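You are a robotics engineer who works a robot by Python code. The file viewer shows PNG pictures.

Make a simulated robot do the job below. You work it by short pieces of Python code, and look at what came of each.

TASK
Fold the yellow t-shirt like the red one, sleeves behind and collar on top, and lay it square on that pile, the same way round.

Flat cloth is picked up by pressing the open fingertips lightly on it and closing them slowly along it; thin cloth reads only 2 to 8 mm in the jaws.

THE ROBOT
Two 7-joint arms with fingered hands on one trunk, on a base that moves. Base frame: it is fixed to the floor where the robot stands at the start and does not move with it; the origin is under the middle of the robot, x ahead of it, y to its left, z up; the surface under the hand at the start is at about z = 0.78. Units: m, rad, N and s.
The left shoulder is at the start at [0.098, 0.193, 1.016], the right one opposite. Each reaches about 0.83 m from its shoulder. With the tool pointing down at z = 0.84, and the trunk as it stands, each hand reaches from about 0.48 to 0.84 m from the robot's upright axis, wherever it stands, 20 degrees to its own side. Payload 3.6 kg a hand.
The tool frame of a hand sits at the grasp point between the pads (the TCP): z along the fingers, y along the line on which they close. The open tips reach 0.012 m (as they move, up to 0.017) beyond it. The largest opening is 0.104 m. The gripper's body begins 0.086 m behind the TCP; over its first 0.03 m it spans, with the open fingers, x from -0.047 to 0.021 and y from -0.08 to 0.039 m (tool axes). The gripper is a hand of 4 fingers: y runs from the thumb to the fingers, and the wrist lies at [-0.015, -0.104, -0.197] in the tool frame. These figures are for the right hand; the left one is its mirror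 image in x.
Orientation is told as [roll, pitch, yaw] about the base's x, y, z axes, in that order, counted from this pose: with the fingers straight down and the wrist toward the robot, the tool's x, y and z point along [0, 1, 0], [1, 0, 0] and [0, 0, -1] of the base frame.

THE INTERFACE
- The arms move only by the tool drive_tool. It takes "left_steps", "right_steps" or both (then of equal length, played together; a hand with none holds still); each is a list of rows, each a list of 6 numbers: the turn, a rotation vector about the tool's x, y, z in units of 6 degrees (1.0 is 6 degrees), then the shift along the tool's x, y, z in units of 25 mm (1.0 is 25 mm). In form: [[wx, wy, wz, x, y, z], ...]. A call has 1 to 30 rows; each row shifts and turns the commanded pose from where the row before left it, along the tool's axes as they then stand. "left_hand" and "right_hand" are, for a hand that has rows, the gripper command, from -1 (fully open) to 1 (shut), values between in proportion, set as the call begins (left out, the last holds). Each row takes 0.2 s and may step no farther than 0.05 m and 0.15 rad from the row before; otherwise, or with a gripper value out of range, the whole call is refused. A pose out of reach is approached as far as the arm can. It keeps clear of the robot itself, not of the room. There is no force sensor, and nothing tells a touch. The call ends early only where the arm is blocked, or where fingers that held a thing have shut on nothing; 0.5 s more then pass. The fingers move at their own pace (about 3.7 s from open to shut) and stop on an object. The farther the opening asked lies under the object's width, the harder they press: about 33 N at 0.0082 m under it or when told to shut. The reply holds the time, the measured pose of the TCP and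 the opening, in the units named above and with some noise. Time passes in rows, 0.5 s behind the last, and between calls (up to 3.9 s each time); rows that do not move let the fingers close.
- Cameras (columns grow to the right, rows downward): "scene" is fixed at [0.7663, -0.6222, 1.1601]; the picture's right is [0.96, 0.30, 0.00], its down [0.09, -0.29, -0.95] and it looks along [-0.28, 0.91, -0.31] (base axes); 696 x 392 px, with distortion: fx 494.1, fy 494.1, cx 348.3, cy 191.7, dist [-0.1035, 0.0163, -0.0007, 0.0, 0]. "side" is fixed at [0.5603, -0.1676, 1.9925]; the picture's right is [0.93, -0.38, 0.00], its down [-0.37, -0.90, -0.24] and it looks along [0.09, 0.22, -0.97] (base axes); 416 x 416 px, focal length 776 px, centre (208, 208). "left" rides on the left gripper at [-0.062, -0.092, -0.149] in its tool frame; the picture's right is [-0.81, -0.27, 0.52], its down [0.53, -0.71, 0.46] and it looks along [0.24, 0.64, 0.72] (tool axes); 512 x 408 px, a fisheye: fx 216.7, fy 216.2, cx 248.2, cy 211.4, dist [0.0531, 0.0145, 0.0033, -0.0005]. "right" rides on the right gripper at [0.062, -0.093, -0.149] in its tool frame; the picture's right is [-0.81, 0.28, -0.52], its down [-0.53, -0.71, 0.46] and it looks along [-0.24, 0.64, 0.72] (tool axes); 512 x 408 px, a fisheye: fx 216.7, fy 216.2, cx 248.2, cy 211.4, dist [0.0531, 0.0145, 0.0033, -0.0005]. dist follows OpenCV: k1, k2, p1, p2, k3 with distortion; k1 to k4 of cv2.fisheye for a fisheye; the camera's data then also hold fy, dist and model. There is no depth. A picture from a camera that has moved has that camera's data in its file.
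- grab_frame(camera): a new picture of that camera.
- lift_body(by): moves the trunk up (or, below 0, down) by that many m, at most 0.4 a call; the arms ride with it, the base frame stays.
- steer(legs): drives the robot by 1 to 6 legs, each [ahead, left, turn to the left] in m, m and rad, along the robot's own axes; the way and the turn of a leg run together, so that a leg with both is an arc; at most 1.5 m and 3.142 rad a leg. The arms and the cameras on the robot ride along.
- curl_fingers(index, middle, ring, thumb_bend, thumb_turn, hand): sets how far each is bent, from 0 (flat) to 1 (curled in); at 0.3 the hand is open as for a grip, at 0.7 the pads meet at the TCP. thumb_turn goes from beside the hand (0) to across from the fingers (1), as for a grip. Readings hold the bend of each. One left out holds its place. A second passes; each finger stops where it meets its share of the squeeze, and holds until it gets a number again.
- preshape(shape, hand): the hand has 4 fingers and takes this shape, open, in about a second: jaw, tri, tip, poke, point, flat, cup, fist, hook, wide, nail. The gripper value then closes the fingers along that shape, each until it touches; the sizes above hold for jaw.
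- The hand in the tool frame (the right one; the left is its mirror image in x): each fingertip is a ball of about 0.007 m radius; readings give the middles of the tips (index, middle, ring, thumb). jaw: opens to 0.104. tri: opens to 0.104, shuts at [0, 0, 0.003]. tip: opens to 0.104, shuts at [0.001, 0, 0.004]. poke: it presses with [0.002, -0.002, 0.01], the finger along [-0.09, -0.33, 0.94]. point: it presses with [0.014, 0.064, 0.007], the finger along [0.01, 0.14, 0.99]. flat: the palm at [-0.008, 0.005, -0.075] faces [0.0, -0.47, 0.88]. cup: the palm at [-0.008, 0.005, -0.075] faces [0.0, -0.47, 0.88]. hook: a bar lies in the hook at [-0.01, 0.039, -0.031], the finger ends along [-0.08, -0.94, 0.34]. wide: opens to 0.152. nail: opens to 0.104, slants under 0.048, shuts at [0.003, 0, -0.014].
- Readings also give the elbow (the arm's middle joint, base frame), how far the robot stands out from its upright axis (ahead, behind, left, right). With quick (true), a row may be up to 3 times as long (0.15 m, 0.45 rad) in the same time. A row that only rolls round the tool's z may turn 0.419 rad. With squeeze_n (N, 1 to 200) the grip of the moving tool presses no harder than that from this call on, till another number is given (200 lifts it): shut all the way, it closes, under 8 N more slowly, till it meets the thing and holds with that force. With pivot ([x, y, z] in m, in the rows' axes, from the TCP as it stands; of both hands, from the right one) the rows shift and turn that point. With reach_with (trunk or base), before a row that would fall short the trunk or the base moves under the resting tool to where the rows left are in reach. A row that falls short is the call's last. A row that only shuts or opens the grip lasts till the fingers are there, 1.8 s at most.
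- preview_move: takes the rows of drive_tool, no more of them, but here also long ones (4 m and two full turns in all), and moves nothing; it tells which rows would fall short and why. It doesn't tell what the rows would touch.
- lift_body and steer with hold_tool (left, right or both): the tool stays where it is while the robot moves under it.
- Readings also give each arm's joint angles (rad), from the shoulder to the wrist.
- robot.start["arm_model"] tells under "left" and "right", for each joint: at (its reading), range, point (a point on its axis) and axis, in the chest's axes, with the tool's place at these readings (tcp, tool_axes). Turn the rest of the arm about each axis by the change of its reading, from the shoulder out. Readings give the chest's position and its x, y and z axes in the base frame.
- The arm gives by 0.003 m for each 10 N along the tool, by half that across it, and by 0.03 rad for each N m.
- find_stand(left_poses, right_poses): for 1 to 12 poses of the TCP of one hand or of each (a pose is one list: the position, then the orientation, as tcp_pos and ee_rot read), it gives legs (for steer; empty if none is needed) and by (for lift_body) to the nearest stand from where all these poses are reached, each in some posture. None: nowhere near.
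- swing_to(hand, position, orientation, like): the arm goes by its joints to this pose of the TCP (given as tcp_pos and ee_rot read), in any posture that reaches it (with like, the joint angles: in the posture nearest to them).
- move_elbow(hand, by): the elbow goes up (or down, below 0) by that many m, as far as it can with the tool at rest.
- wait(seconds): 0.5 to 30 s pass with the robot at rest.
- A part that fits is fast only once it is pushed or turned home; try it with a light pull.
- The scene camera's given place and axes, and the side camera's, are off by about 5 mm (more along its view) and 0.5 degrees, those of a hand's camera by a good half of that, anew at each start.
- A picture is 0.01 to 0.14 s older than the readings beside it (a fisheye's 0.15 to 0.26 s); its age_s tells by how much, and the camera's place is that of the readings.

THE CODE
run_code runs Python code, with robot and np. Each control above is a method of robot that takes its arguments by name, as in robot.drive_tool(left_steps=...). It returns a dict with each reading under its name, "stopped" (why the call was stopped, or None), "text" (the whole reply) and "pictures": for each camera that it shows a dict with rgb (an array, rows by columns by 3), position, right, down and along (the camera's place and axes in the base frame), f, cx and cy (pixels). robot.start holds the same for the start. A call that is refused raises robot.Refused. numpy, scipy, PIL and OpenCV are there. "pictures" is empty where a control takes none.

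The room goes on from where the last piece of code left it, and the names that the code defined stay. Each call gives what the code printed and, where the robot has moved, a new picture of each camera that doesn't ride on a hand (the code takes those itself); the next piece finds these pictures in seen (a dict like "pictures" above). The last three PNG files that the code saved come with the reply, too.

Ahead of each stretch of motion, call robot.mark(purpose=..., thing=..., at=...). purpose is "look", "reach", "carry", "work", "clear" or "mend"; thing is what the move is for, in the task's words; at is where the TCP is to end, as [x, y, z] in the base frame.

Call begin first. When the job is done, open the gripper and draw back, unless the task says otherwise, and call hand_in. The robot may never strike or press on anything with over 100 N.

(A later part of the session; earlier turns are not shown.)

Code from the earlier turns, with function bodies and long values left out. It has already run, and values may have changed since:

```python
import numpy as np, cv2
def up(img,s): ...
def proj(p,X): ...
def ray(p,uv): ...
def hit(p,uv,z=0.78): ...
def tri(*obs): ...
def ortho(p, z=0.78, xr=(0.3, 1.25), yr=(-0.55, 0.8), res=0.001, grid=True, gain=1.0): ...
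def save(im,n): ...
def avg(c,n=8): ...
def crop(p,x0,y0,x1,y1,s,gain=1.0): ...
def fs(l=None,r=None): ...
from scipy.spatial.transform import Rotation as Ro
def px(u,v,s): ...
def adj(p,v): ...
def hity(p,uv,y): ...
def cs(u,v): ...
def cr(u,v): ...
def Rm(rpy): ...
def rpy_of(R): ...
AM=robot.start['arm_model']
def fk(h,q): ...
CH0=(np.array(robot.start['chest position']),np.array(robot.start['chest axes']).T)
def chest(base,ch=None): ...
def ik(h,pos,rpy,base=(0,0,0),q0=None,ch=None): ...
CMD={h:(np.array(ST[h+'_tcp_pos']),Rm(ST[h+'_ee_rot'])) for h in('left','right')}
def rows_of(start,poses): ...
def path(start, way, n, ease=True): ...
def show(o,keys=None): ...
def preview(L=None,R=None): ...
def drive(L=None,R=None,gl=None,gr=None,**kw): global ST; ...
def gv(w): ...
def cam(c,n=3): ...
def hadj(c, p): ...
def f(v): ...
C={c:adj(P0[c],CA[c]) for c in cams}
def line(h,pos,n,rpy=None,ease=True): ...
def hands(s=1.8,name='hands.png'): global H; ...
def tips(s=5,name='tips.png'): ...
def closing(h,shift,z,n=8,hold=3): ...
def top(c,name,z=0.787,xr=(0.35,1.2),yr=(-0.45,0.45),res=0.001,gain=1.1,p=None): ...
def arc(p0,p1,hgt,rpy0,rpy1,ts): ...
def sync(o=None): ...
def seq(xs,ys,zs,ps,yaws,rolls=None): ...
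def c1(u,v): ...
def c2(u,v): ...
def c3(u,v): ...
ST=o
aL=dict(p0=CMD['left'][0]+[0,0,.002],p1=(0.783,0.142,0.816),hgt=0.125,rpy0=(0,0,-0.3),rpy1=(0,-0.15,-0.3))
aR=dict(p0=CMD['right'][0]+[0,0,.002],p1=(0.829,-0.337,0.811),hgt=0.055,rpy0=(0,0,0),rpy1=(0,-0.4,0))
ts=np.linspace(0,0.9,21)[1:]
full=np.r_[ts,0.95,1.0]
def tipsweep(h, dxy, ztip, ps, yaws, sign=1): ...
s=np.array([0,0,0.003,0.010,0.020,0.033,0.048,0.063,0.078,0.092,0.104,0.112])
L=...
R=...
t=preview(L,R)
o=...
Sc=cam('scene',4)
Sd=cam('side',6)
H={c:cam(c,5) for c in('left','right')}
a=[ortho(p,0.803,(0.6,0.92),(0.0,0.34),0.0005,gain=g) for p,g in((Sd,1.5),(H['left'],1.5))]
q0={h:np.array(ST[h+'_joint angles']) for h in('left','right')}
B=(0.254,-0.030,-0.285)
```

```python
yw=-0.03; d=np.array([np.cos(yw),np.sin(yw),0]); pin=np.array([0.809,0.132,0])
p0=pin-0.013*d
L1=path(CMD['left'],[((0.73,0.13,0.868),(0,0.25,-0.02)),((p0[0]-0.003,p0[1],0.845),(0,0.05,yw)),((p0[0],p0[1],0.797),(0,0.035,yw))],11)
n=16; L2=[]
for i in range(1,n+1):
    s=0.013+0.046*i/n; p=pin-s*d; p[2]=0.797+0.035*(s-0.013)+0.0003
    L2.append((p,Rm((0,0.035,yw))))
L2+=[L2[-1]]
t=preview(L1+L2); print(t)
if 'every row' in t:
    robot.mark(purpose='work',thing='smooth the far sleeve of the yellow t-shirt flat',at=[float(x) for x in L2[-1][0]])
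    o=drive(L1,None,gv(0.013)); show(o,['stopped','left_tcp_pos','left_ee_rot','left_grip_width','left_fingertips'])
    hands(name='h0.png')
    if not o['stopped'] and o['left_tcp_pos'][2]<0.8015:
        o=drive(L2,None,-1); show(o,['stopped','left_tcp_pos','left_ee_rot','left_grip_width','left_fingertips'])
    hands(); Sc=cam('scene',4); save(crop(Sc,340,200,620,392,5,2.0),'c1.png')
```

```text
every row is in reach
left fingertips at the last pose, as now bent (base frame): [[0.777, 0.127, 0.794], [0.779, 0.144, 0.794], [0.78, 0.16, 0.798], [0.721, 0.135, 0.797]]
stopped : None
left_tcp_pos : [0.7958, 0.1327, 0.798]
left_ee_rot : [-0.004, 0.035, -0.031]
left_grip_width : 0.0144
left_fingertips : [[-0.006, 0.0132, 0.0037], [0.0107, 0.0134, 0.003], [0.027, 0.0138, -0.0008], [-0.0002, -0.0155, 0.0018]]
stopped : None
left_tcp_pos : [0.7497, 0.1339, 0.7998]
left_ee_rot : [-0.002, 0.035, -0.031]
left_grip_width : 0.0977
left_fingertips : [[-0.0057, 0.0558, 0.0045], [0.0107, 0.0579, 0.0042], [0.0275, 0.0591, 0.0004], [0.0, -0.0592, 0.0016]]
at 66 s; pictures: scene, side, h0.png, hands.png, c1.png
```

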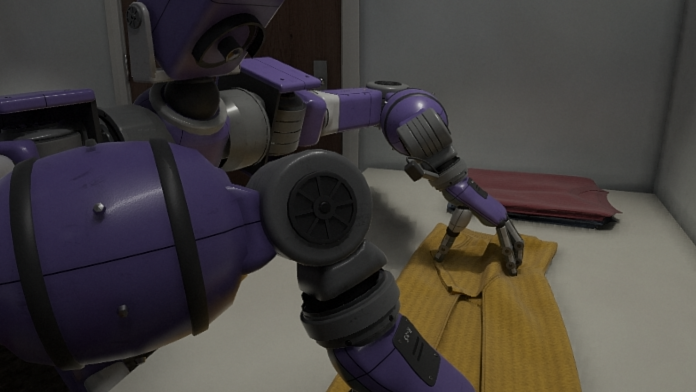

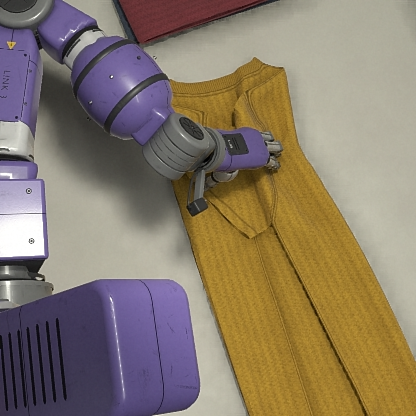

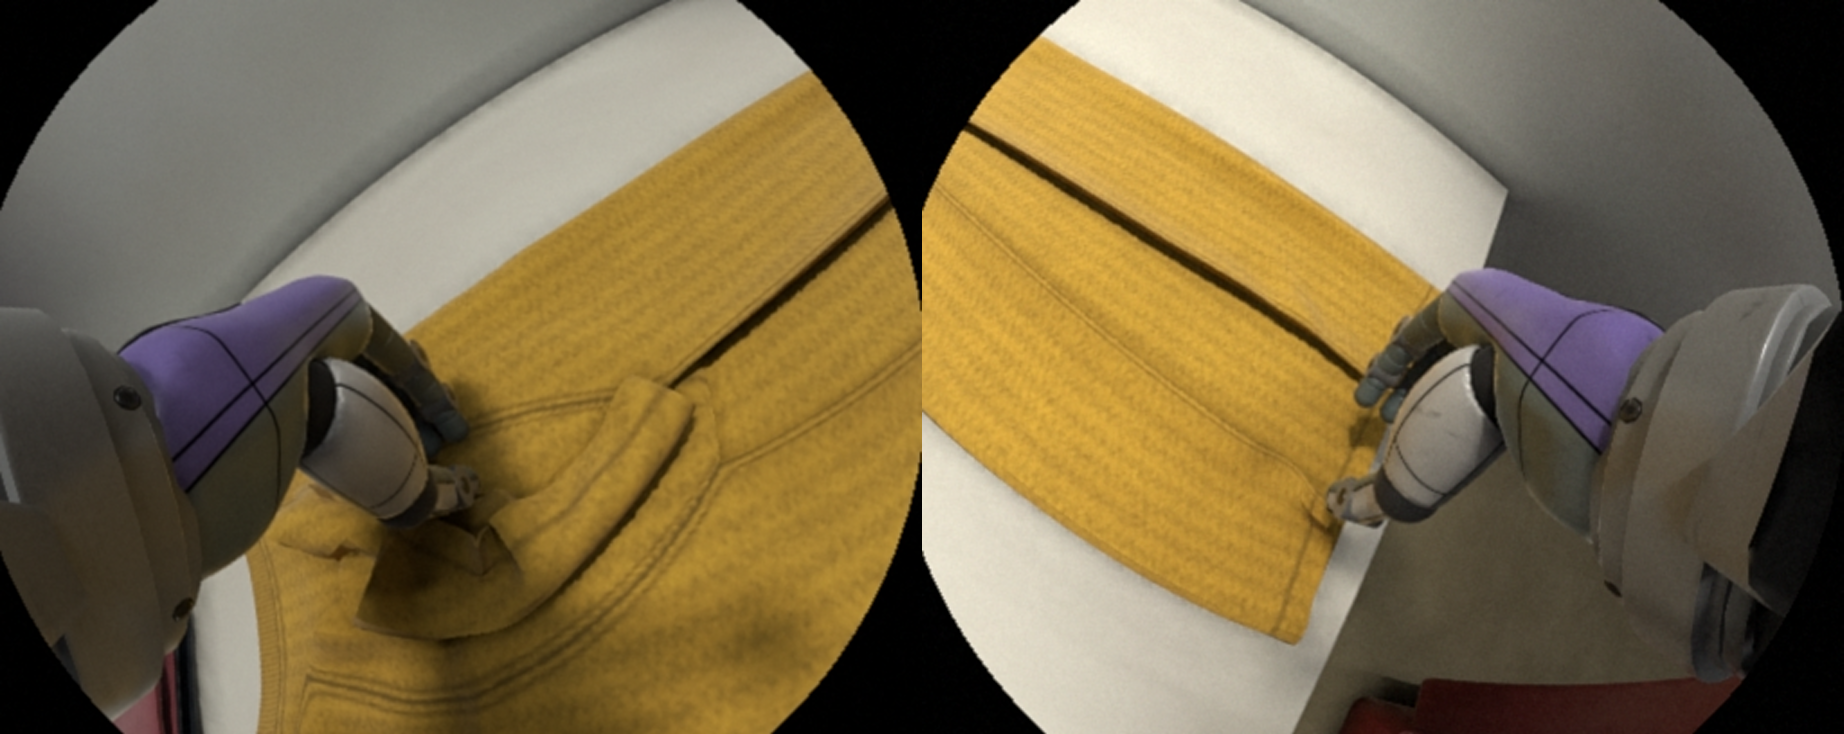

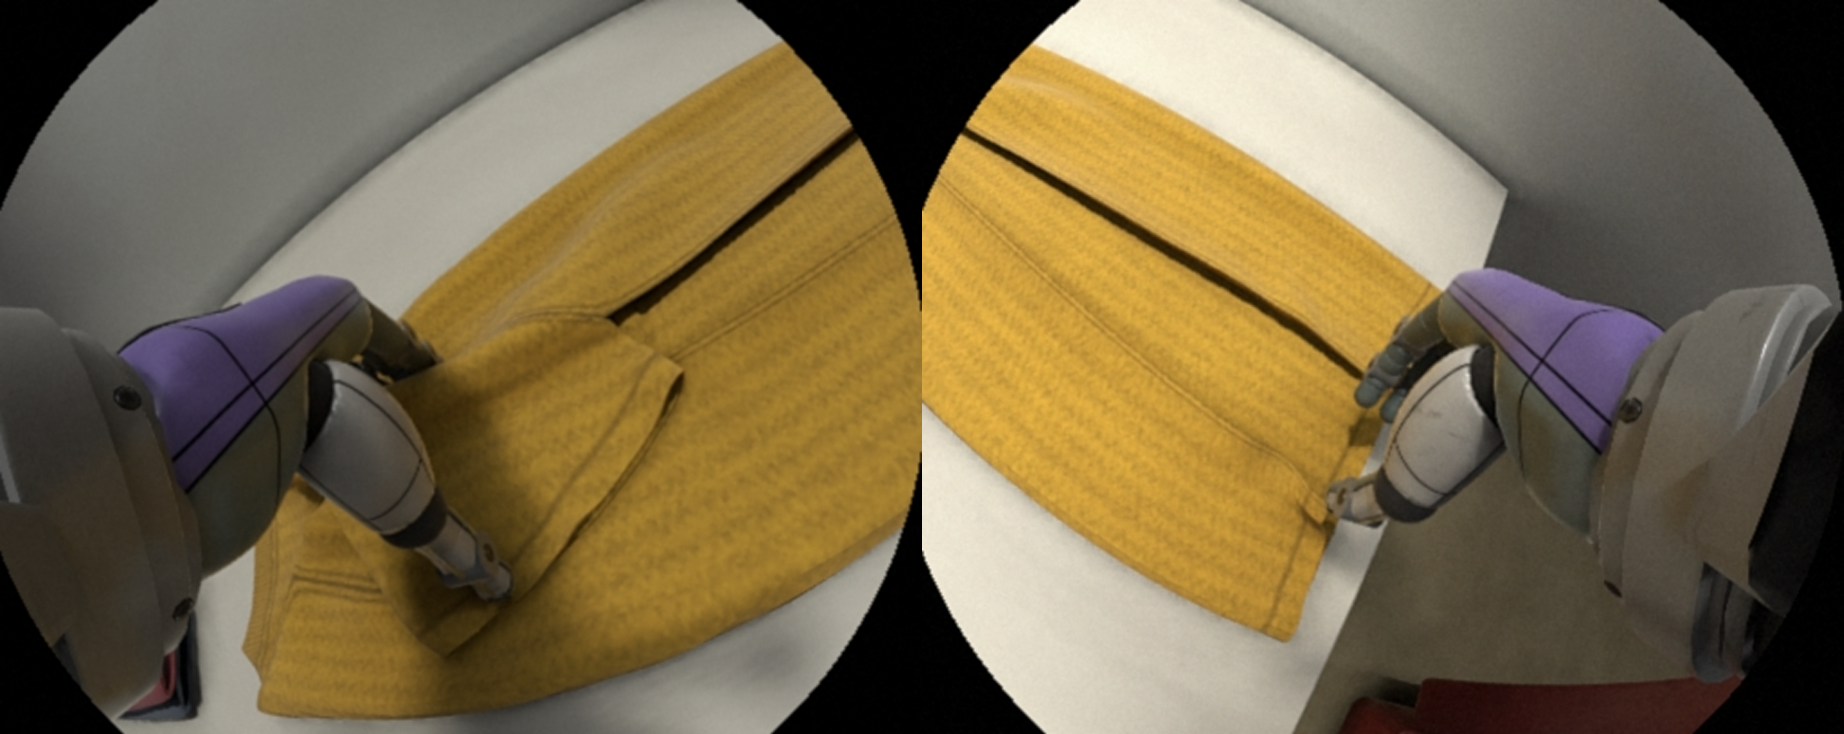

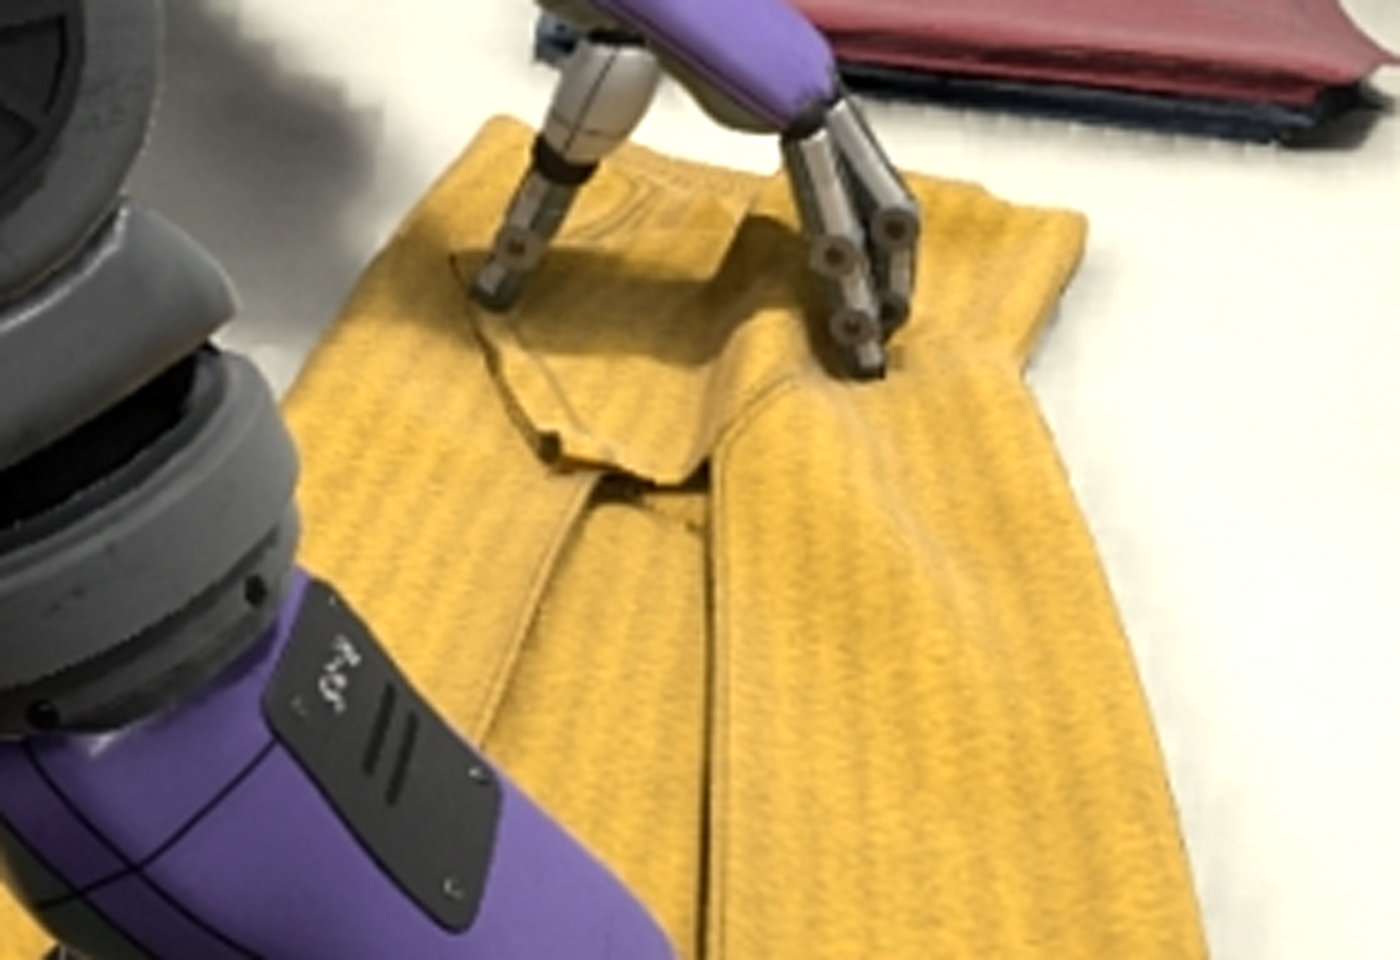

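```python
Sd=cam('side',6); H={c:cam(c,5) for c in('left','right')}
a=[ortho(p,0.795,(0.58,0.94),(-0.08,0.36),0.0005,gain=g) for p,g in((Sd,1.5),(H['left'],1.5))]
save(np.hstack(a),'t2.png'); top('side','t.png',p=Sd)
```

```text
at 66 s; pictures: t2.png, t.png
```

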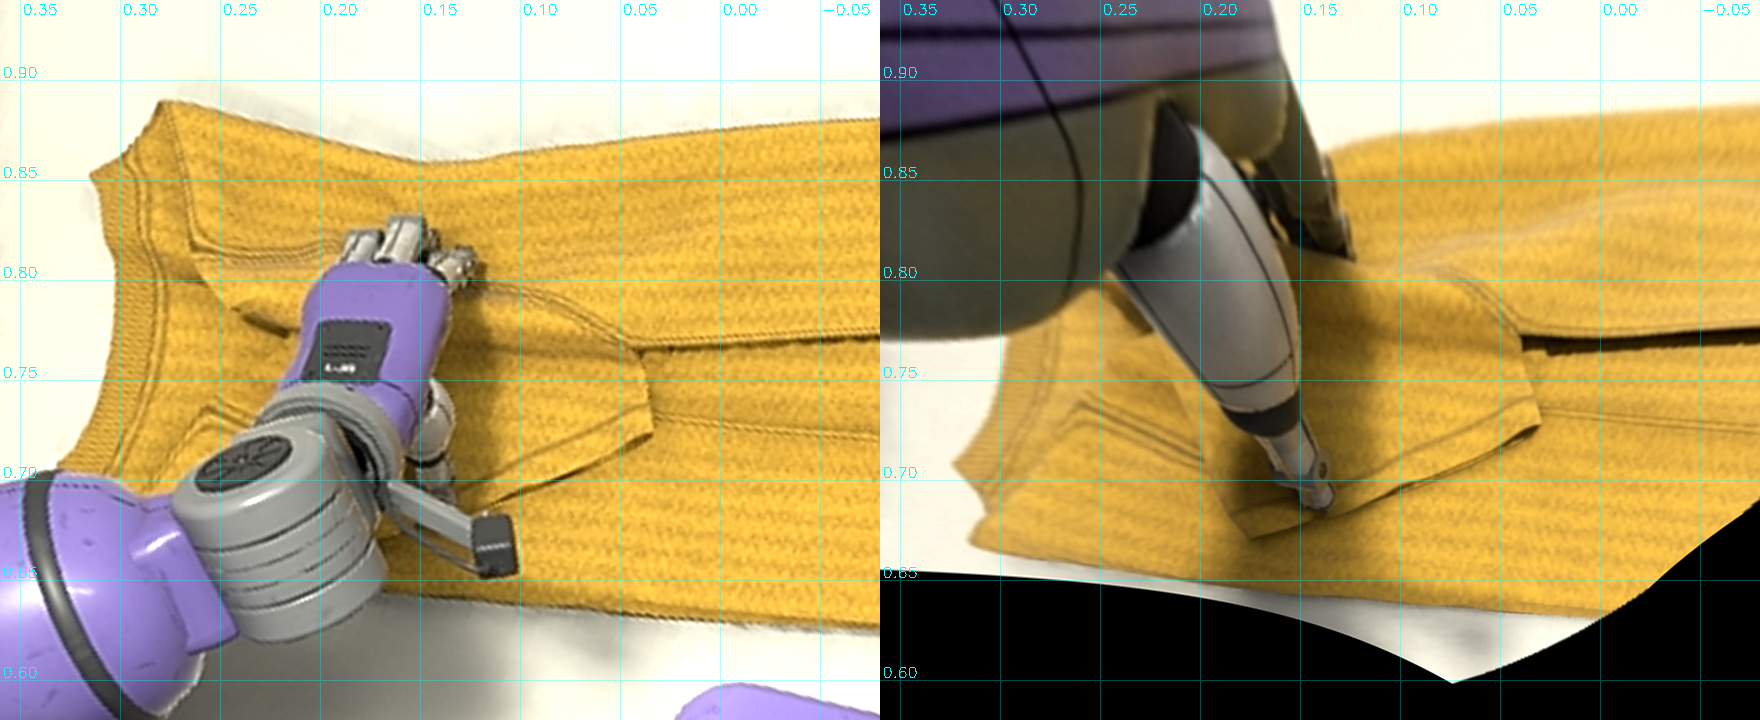

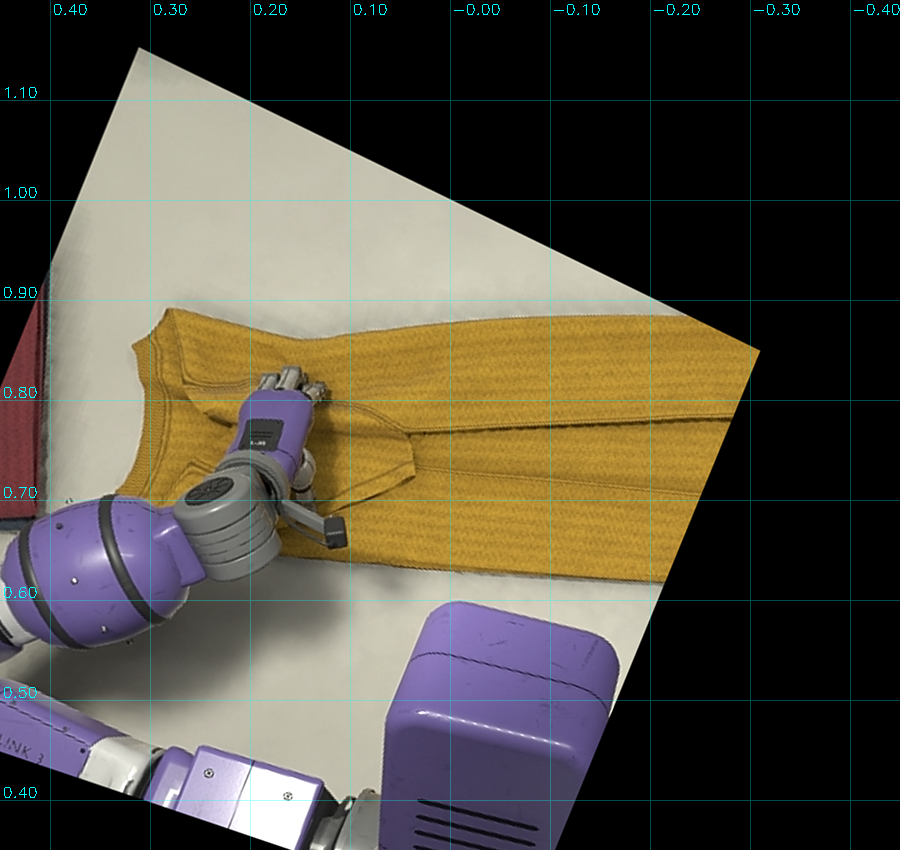

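```python
robot.mark(purpose='mend',thing='straighten the far edge of the yellow t-shirt',at=[0.779,0.135,0.805])
off=np.array([0,0.057,0.0043]); t0=CMD['left'][0]+CMD['left'][1]@off
L=[]
for s,pt in zip([0,0.001,0.005,0.011,0.017,0.023,0.027,0.029],[0.09,0.14,0.15,0.15,0.15,0.15,0.15,0.15]):
    Ri=Rm((0,pt,yw)); L.append((np.array([t0[0]+s,t0[1]+0.1*s,0.792])-Ri@off,Ri))
o=drive(L); show(o,['stopped','left_tcp_pos','left_ee_rot','left_grip_width','left_fingertips'])
hands(); top('side','t.png'); Sc=cam('scene',4); save(crop(Sc,340,200,620,392,5,2.0),'c1.png')
```

```text
stopped : None
left_tcp_pos : [0.7798, 0.1362, 0.8056]
left_ee_rot : [0.002, 0.145, -0.031]
left_grip_width : 0.1041
left_fingertips : [[-0.0055, 0.0587, 0.0026], [0.0115, 0.059, 0.0043], [0.0275, 0.0591, 0.0004], [0.0001, -0.0579, 0.0023]]
at 69 s; pictures: scene, side, hands.png, t.png, c1.png
```

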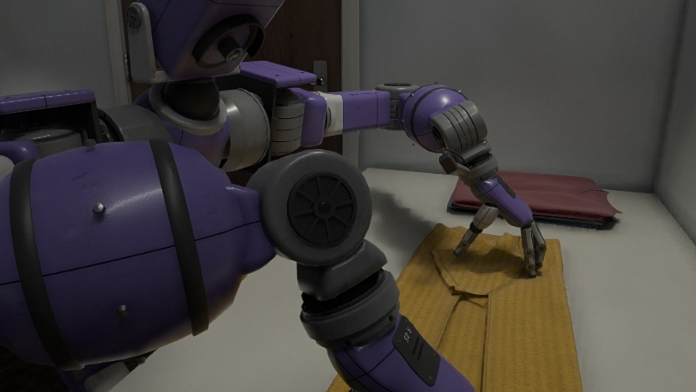

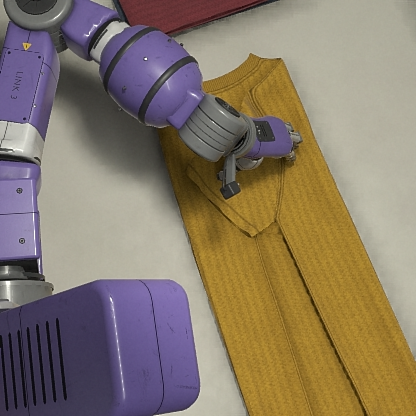

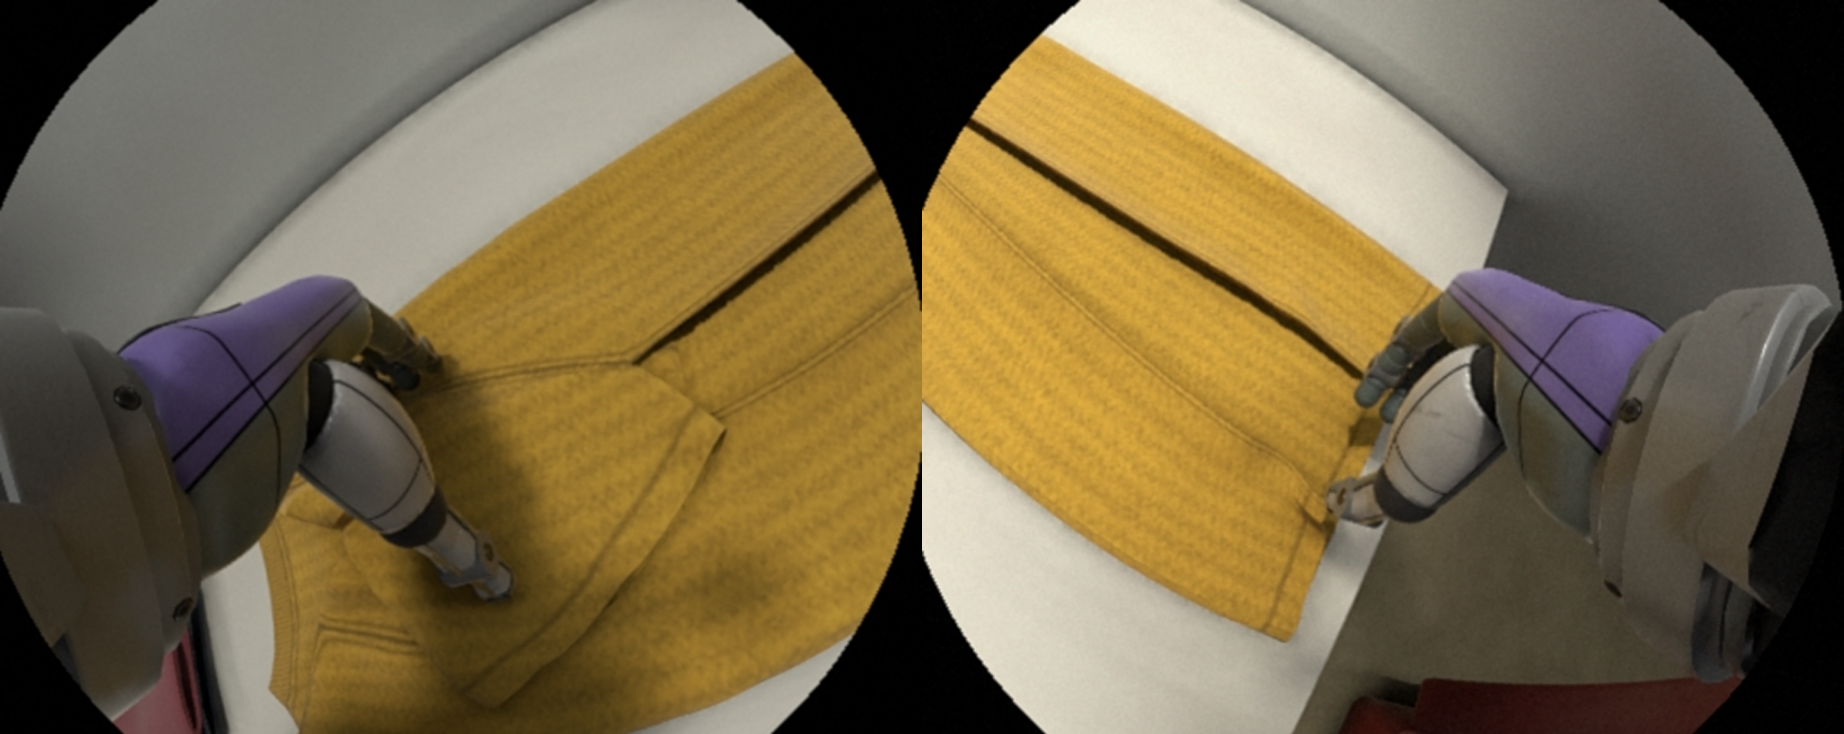

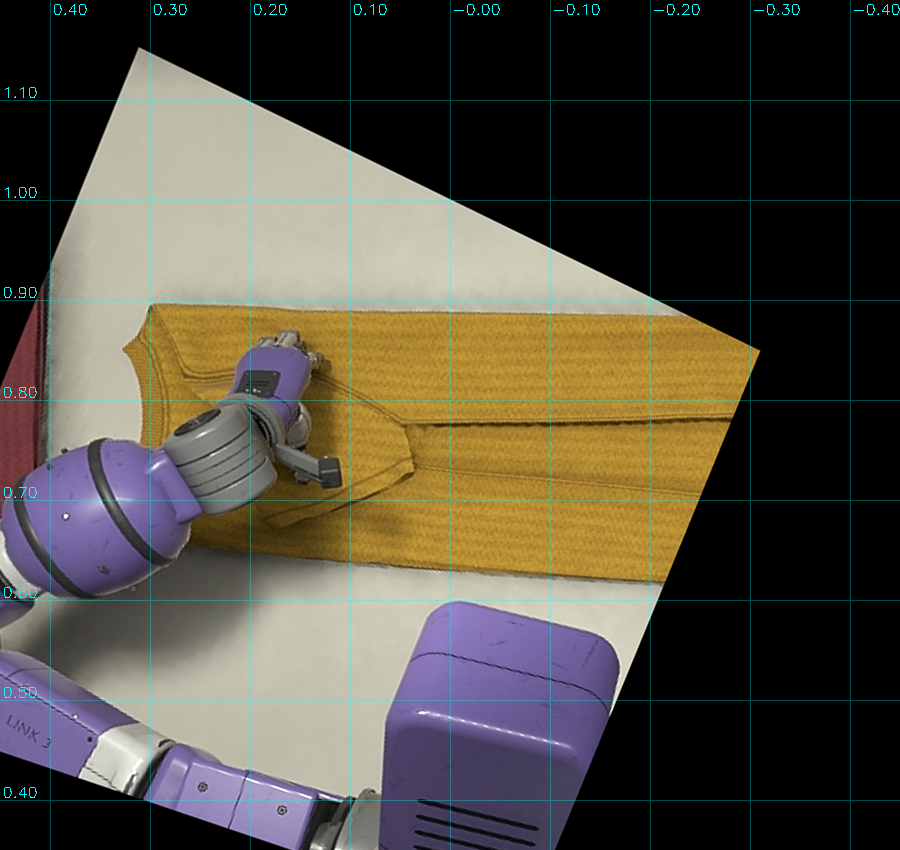

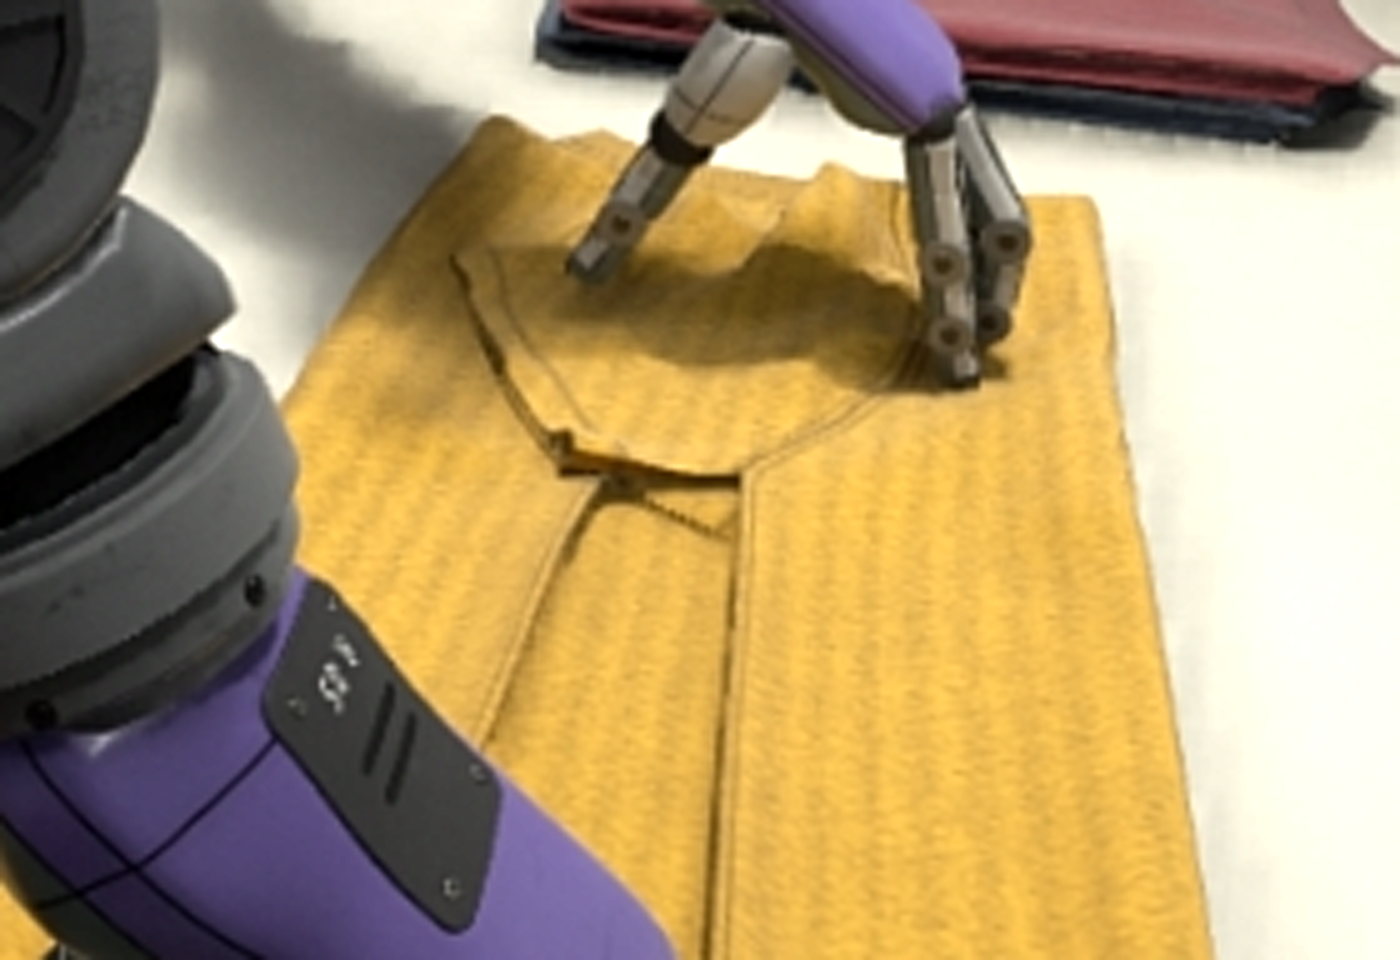

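```python
for uv in [(277,83),(318,82),(320,100),(343,150),(355,150)]:
    print(uv,[np.round(hity(C['scene'],np.array(uv,float),y),3) for y in (0.68,0.73)])
def fkJ(h,q):
    m=AMn[h]; R=np.eye(3); t=np.zeros(3); pts=[];axs=[]
    for i in range(7):
        a=m['axis'][i]; p=m['point'][i]; pts.append(R@p+t); axs.append(R@a)
        th=q[i]-m['at'][i]; K=m['K'][i]; Ri=np.eye(3)+np.sin(th)*K+(1-np.cos(th))*K@K
        t=t+R@(p-Ri@p); R=R@Ri
    P_=R@m['tcp']+t; pts=np.array(pts);axs=np.array(axs)
    return P_,R@m['TA'],pts,np.vstack([np.cross(axs,P_-pts).T,0.2*axs.T])
AMn={}
for h in('left','right'):
    m=AM[h]; ax=np.array(m['axis']); ax/=np.linalg.norm(ax,axis=1)[:,None]
    u,_,vt=np.linalg.svd(np.array(m['tool_axes']).T)
    AMn[h]=dict(axis=ax,point=np.array(m['point']),at=np.array(m['at']),tcp=np.array(m['tcp']),TA=u@vt,rng=np.array(m['range']),K=[np.array([[0,-a[2],a[1]],[a[2],0,-a[0]],[-a[1],a[0],0]]) for a in ax])
def lik(h,pose,base,q,ch=None):
    cp,cR=chest(np.array(base,float),ch); pt=cR.T@(pose[0]-cp); Rt=cR.T@pose[1]; lo,hi=AMn[h]['rng'].T; q=np.array(q,float)
    for it in range(40):
        p,R,pts,J=fkJ(h,q); e=np.r_[pt-p,0.2*Ro.from_matrix(Rt@R.T).as_rotvec()]
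        if np.linalg.norm(e)<2e-4: break
        w=np.ones(7)
        for _ in range(3):
            Jw=J*w; dq=w*(Jw.T@np.linalg.solve(Jw@Jw.T+1e-4*np.eye(6),e))
            bad=((q+dq>hi-0.03)&(dq>0))|((q+dq<lo+0.03)&(dq<0))
            if not bad.any(): break
            w[bad]=0
        q=q+dq*min(1,0.3/max(abs(dq).max(),1e-9))
    pts=pts@cR.T+cp; Rw=cR@R; pw=cR@p+cp; sg=-1 if h=='left' else 1
    S,E,W=pts[1],pts[3],pts[5]
    balls=[(S+(E-S)*t,0.055) for t in(0.4,0.7)]+[(E,0.06)]+[(E+(W-E)*t,r) for t,r in((0.25,0.05),(0.5,0.08),(0.7,0.075),(1,0.06))]
    balls+=[(pw+Rw@np.array(v),r) for v,r in(((-0.015*sg,-0.07,-0.14),0.042),((-0.012*sg,-0.02,-0.095),0.04),((-0.011*sg,0.015,-0.04),0.03),((0.062*sg,-0.098,-0.155),0.022))]
    return q,np.linalg.norm(e),E,W,balls
def sim(segs,q0,verbose=1,ch=None):
    q=dict(q0)
    for name,Ls,Rs,Bs in segs:
        if np.ndim(Bs)==1: Bs=[Bs]*len(Ls)
        st=dict(eL=0,eR=0,gap=9,ymax=-9,zmin=9)
        for l,r,b in zip(Ls,Rs,Bs):
            q['left'],eL,EL,WL,bl=lik('left',l,b,q['left'],ch); q['right'],eR,ER,WR,br=lik('right',r,b,q['right'],ch)
            st['eL']=max(st['eL'],eL);st['eR']=max(st['eR'],eR)
            st['gap']=min(st['gap'],min(np.linalg.norm(a-c)-ra-rc for a,ra in bl for c,rc in br))
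            st['ymax']=max(st['ymax'],max(a[1]+ra for a,ra in bl))
            st['zmin']=min(st['zmin'],min([a[2]-ra for a,ra in bl[:7]+br[:7] if a[0]+ra>0.39]))
        if verbose: print(name,{k:round(float(v),3) for k,v in st.items()},'EL',np.round(EL,2),'ER',np.round(ER,2),'\n    qL',np.round(q['left'],2),'qR',np.round(q['right'],2))
    return q
def PS(x,y,z,pit=0,yaw=0,roll=0): return (np.array([x,y,z],float),Rm((roll,pit,yaw)))
def W(*a): return [((p[0],p[1],p[2]),(0,p[3],p[4])) for p in a]
def bl(a,b,n): return [np.array(a)+(np.array(b)-np.array(a))*i/n for i in range(1,n+1)]
def ride(pose,b0,b1):
    Rz=Ro.from_euler('z',b1[2]-b0[2]).as_matrix(); return (Rz@(pose[0]-np.r_[b0[:2],0])+np.r_[b1[:2],0],Rz@pose[1])
def equiv(pose,bc): return ride(pose,bc,curbase())
def curbase():
    cp=np.array(ST['chest position']); a=np.array(ST['chest axes']); hd=np.arctan2(-a[1][0],a[1][1]); return np.array([cp[0]-CH0[0][0]*np.cos(hd),cp[1]-CH0[0][0]*np.sin(hd),hd])
B0=curbase(); print(B0)
q0={h:np.array(ST[h+'_joint angles']) for h in('left','right')}
for A,Bb,yl,yr in [(B0,(0.23,0.25,-0.6),-1.4,-1.3),((0.235,0.05,-0.65),(0.235,0.27,-0.65),-1.45,-1.45),((0.22,0.08,-0.8),(0.22,0.3,-0.8),-1.5,-1.5)]:
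    print('=====',A,Bb)
    l0=PS(0.8,0.0,0.87,0,-0.6); r0=PS(0.7,-0.337,0.85,0.1,-0.3)
    segs=[('lift',path(CMD['left'],W((0.8,0.0,0.87,0,-0.6)),4),path(CMD['right'],W((0.7,-0.337,0.85,0.1,-0.3)),4),B0),('steer',[l0]*4,[r0]*4,bl(B0,A,4))]
    l=path(l0,W((0.846,-0.333,0.795,0,yl)),8); r=path(r0,W((0.65,-0.33,0.795,0,yr)),8); segs.append(('grasp',l,r,A))
    l=path(l[-1],W((0.848,-0.27,0.92,0,yl),(0.85,-0.16,1.02,-0.1,yl)),6); r=path(r[-1],W((0.652,-0.27,0.92,0,yr),(0.654,-0.16,1.02,0,yr)),6); segs.append(('up',l,r,A))
    l1=PS(0.856,0.06,1.02,-0.1,yl); r1=PS(0.66,0.06,1.02,0,yr)
    segs.append(('side',path(l[-1],W((0.856,0.06,1.02,-0.1,yl)),5,False),path(r[-1],W((0.66,0.06,1.02,0,yr)),5,False),bl(A,Bb,5)))
    l=path(l1,W((0.86,0.18,0.92,-0.2,yl),(0.862,0.23,0.825,-0.2,yl)),6); r=path(r1,W((0.664,0.18,0.92,0,yr),(0.666,0.23,0.825,0,yr)),6); segs.append(('down',l,r,Bb))
    l=path(l[-1],W((0.864,0.33,0.825,0.2,yl)),4); r=path(r[-1],W((0.668,0.33,0.825,0.3,yr)),4); segs.append(('sweep',l,r,Bb))
    l=path(l[-1],W((0.85,0.0,0.8,0,-1.3)),5); r=path(r[-1],W((0.665,0.0,0.8,0,-1.3)),5); segs.append(('foldgrasp',l,r,Bb))
    sim(segs,q0)
```

```text
(277, 83) [array([0.151, 0.68 , 1.024]), array([0.127, 0.73 , 1.019])]
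(318, 82) [array([0.276, 0.68 , 1.03 ]), array([0.257, 0.73 , 1.025])]
(320, 100) [array([0.281, 0.68 , 0.981]), array([0.262, 0.73 , 0.974])]
(343, 150) [array([0.348, 0.68 , 0.843]), array([0.332, 0.73 , 0.831])]
(355, 150) [array([0.383, 0.68 , 0.845]), array([0.369, 0.73 , 0.833])]
[ 0.2542002  -0.02962825 -0.2853742 ]
===== [ 0.2542002  -0.02962825 -0.2853742 ] (0.23, 0.25, -0.6)
lift {'eL': 0.0, 'eR': 0.0, 'gap': 0.218, 'ymax': 0.451, 'zmin': 0.937} EL [0.63 0.34 1.01] ER [ 0.41 -0.53  1.04] 
    qL [ 2.15  1.12 -1.31  2.18  1.22 -1.28  0.77] qR [ 2.31  0.99 -1.54  2.16 -1.97  1.43 -1.93]
steer {'eL': 0.0, 'eR': 0.0, 'gap': 0.218, 'ymax': 0.401, 'zmin': 0.952} EL [0.63 0.34 1.01] ER [ 0.41 -0.53  1.04] 
    qL [ 2.15  1.12 -1.31  2.18  1.22 -1.28  0.77] qR [ 2.31  0.99 -1.54  2.16 -1.97  1.43 -1.93]
grasp {'eL': 0.0, 'eR': 0.0, 'gap': 0.034, 'ymax': 0.382, 'zmin': 0.905} EL [0.69 0.02 0.98] ER [ 0.48 -0.49  1.03] 
    qL [ 2.08  0.02 -1.35  0.89  1.52 -1.03 -0.32] qR [ 2.29  0.73 -1.73  2.24 -1.99  1.97 -0.68]
up {'eL': 0.0, 'eR': 0.032, 'gap': 0.04, 'ymax': 0.236, 'zmin': 0.929} EL [0.71 0.18 1.06] ER [ 0.51 -0.36  1.2 ] 
    qL [ 2.34  0.52 -1.12  1.33  1.75 -1.37 -0.25] qR [ 2.87  0.27 -1.58  1.89 -1.28  1.95 -0.61]
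side {'eL': 0.0, 'eR': 0.026, 'gap': 0.039, 'ymax': 0.459, 'zmin': 0.977} EL [0.73 0.4  1.06] ER [ 0.43 -0.06  1.21] 
    qL [ 2.33  0.82 -1.11  1.38  1.71 -1.39 -0.2 ] qR [ 2.91 -0.06 -1.63  1.51 -1.41  1.91 -0.99]
down {'eL': 0.0, 'eR': 0.045, 'gap': 0.039, 'ymax': 0.632, 'zmin': 0.918} EL [0.64 0.57 1.  ] ER [ 0.51 -0.01  1.06] 
    qL [ 1.75  1.45 -1.11  1.73  2.04 -0.87 -0.73] qR [ 2.39 -0.36 -1.62  1.6  -1.75  1.85 -0.55]
sweep {'eL': 0.0, 'eR': 0.073, 'gap': 0.081, 'ymax': 0.634, 'zmin': 0.925} EL [0.64 0.57 1.01] ER [ 0.51 -0.01  1.03] 
    qL [ 1.86  1.46 -1.1   1.65  1.81 -1.32 -0.65] qR [ 2.27 -0.36 -1.52  1.57 -1.72  1.64 -0.53]
foldgrasp {'eL': 0.0, 'eR': 0.047, 'gap': 0.029, 'ymax': 0.614, 'zmin': 0.897} EL [0.73 0.37 0.96] ER [ 0.46 -0.12  1.09] 
    qL [ 1.94  0.72 -1.19  1.46  1.36 -1.09 -0.03] qR [ 2.5   0.04 -1.91  1.77 -1.79  1.67 -0.74]
===== (0.235, 0.05, -0.65) (0.235, 0.27, -0.65)
lift {'eL': 0.0, 'eR': 0.0, 'gap': 0.218, 'ymax': 0.451, 'zmin': 0.937} EL [0.63 0.34 1.01] ER [ 0.41 -0.53  1.04] 
    qL [ 2.15  1.12 -1.31  2.18  1.22 -1.28  0.77] qR [ 2.31  0.99 -1.54  2.16 -1.97  1.43 -1.93]
steer {'eL': 0.0, 'eR': 0.0, 'gap': 0.218, 'ymax': 0.411, 'zmin': 0.954} EL [0.66 0.35 1.02] ER [ 0.35 -0.44  1.04] 
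    qL [ 2.14  1.46 -1.29  2.27  1.2  -1.31  0.9 ] qR [ 2.29  0.51 -1.53  1.64 -1.91  1.26 -2.3 ]
grasp {'eL': 0.0, 'eR': 0.0, 'gap': 0.025, 'ymax': 0.391, 'zmin': 0.906} EL [0.72 0.03 0.98] ER [ 0.39 -0.41  1.01] 
    qL [ 2.07  0.37 -1.33  0.95  1.52 -1.01 -0.29] qR [ 2.21  0.33 -1.64  1.74 -2.12  1.88 -1.  ]
up {'eL': 0.0, 'eR': 0.0, 'gap': 0.028, 'ymax': 0.247, 'zmin': 0.93} EL [0.74 0.19 1.06] ER [ 0.42 -0.26  1.21] 
    qL [ 2.36  0.86 -1.15  1.41  1.74 -1.38 -0.2 ] qR [ 2.9  -0.09 -1.63  1.46 -1.38  1.96 -0.92]
side {'eL': 0.0, 'eR': 0.0, 'gap': 0.028, 'ymax': 0.464, 'zmin': 0.978} EL [0.74 0.4  1.06] ER [ 0.43 -0.04  1.21] 
    qL [ 2.36  0.85 -1.15  1.38  1.74 -1.38 -0.23] qR [ 2.89 -0.1  -1.64  1.43 -1.39  1.96 -0.94]
down {'eL': 0.0, 'eR': 0.07, 'gap': 0.028, 'ymax': 0.639, 'zmin': 0.921} EL [0.66 0.58 1.01] ER [ 0.49 -0.02  1.09] 
    qL [ 1.8   1.49 -1.19  1.74  2.08 -0.86 -0.77] qR [ 2.47 -0.27 -1.63  1.66 -1.58  1.77 -0.46]
sweep {'eL': 0.0, 'eR': 0.092, 'gap': 0.107, 'ymax': 0.643, 'zmin': 0.928} EL [0.65 0.58 1.01] ER [ 0.5  -0.03  1.03] 
    qL [ 1.89  1.51 -1.15  1.68  1.83 -1.31 -0.66] qR [ 2.28 -0.27 -1.51  1.68 -1.68  1.59 -0.41]
foldgrasp {'eL': 0.0, 'eR': 0.067, 'gap': 0.026, 'ymax': 0.623, 'zmin': 0.9} EL [0.74 0.37 0.96] ER [ 0.45 -0.1   1.12] 
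    qL [ 1.96  0.76 -1.24  1.48  1.36 -1.06  0.02] qR [ 2.59 -0.   -2.    1.75 -1.74  1.55 -0.77]
===== (0.22, 0.08, -0.8) (0.22, 0.3, -0.8)
lift {'eL': 0.0, 'eR': 0.0, 'gap': 0.218, 'ymax': 0.451, 'zmin': 0.937} EL [0.63 0.34 1.01] ER [ 0.41 -0.53  1.04] 
    qL [ 2.15  1.12 -1.31  2.18  1.22 -1.28  0.77] qR [ 2.31  0.99 -1.54  2.16 -1.97  1.43 -1.93]
steer {'eL': 0.0, 'eR': 0.0, 'gap': 0.218, 'ymax': 0.411, 'zmin': 0.954} EL [0.66 0.35 1.02] ER [ 0.33 -0.38  1.03] 
    qL [ 2.13  1.61 -1.29  2.26  1.2  -1.29  0.89] qR [ 2.27  0.25 -1.52  1.33 -1.85  1.19 -2.51]
grasp {'eL': 0.0, 'eR': 0.0, 'gap': 0.024, 'ymax': 0.391, 'zmin': 0.907} EL [0.71 0.03 0.98] ER [ 0.37 -0.35  1.02] 
    qL [ 2.07  0.5  -1.31  0.89  1.59 -1.02 -0.39] qR [ 2.23  0.1  -1.67  1.44 -2.12  1.77 -1.13]
up {'eL': 0.0, 'eR': 0.0, 'gap': 0.028, 'ymax': 0.241, 'zmin': 0.93} EL [0.73 0.18 1.06] ER [ 0.39 -0.22  1.19] 
    qL [ 2.37  0.99 -1.16  1.36  1.76 -1.4  -0.28] qR [ 2.84 -0.26 -1.58  1.21 -1.51  1.96 -1.08]
side {'eL': 0.0, 'eR': 0.0, 'gap': 0.028, 'ymax': 0.458, 'zmin': 0.977} EL [0.73 0.4  1.06] ER [0.4  0.   1.18] 
    qL [ 2.37  0.98 -1.16  1.33  1.76 -1.41 -0.3 ] qR [ 2.84 -0.28 -1.59  1.17 -1.52  1.96 -1.11]
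down {'eL': 0.0, 'eR': 0.079, 'gap': 0.029, 'ymax': 0.633, 'zmin': 0.929} EL [0.66 0.57 1.02] ER [ 0.44 -0.02  1.01] 
    qL [ 1.87  1.63 -1.3   1.69  2.2  -0.86 -0.89] qR [ 2.18 -0.34 -1.49  1.64 -1.99  1.96 -0.6 ]
sweep {'eL': 0.0, 'eR': 0.115, 'gap': 0.106, 'ymax': 0.64, 'zmin': 0.862} EL [0.65 0.58 1.03] ER [ 0.43 -0.01  0.92] 
    qL [ 1.89  1.66 -1.2   1.65  1.9  -1.28 -0.74] qR [ 1.86 -0.34 -1.32  1.75 -2.12  1.96 -0.57]
foldgrasp {'eL': 0.0, 'eR': 0.085, 'gap': 0.025, 'ymax': 0.621, 'zmin': 0.89} EL [0.74 0.37 0.97] ER [ 0.4  -0.09  1.02] 
    qL [ 1.96  0.91 -1.24  1.46  1.39 -1.03  0.02] qR [ 2.23 -0.07 -1.65  1.53 -2.12  1.82 -1.09]
at 69 s; pictures: none, as the robot has not moved
```

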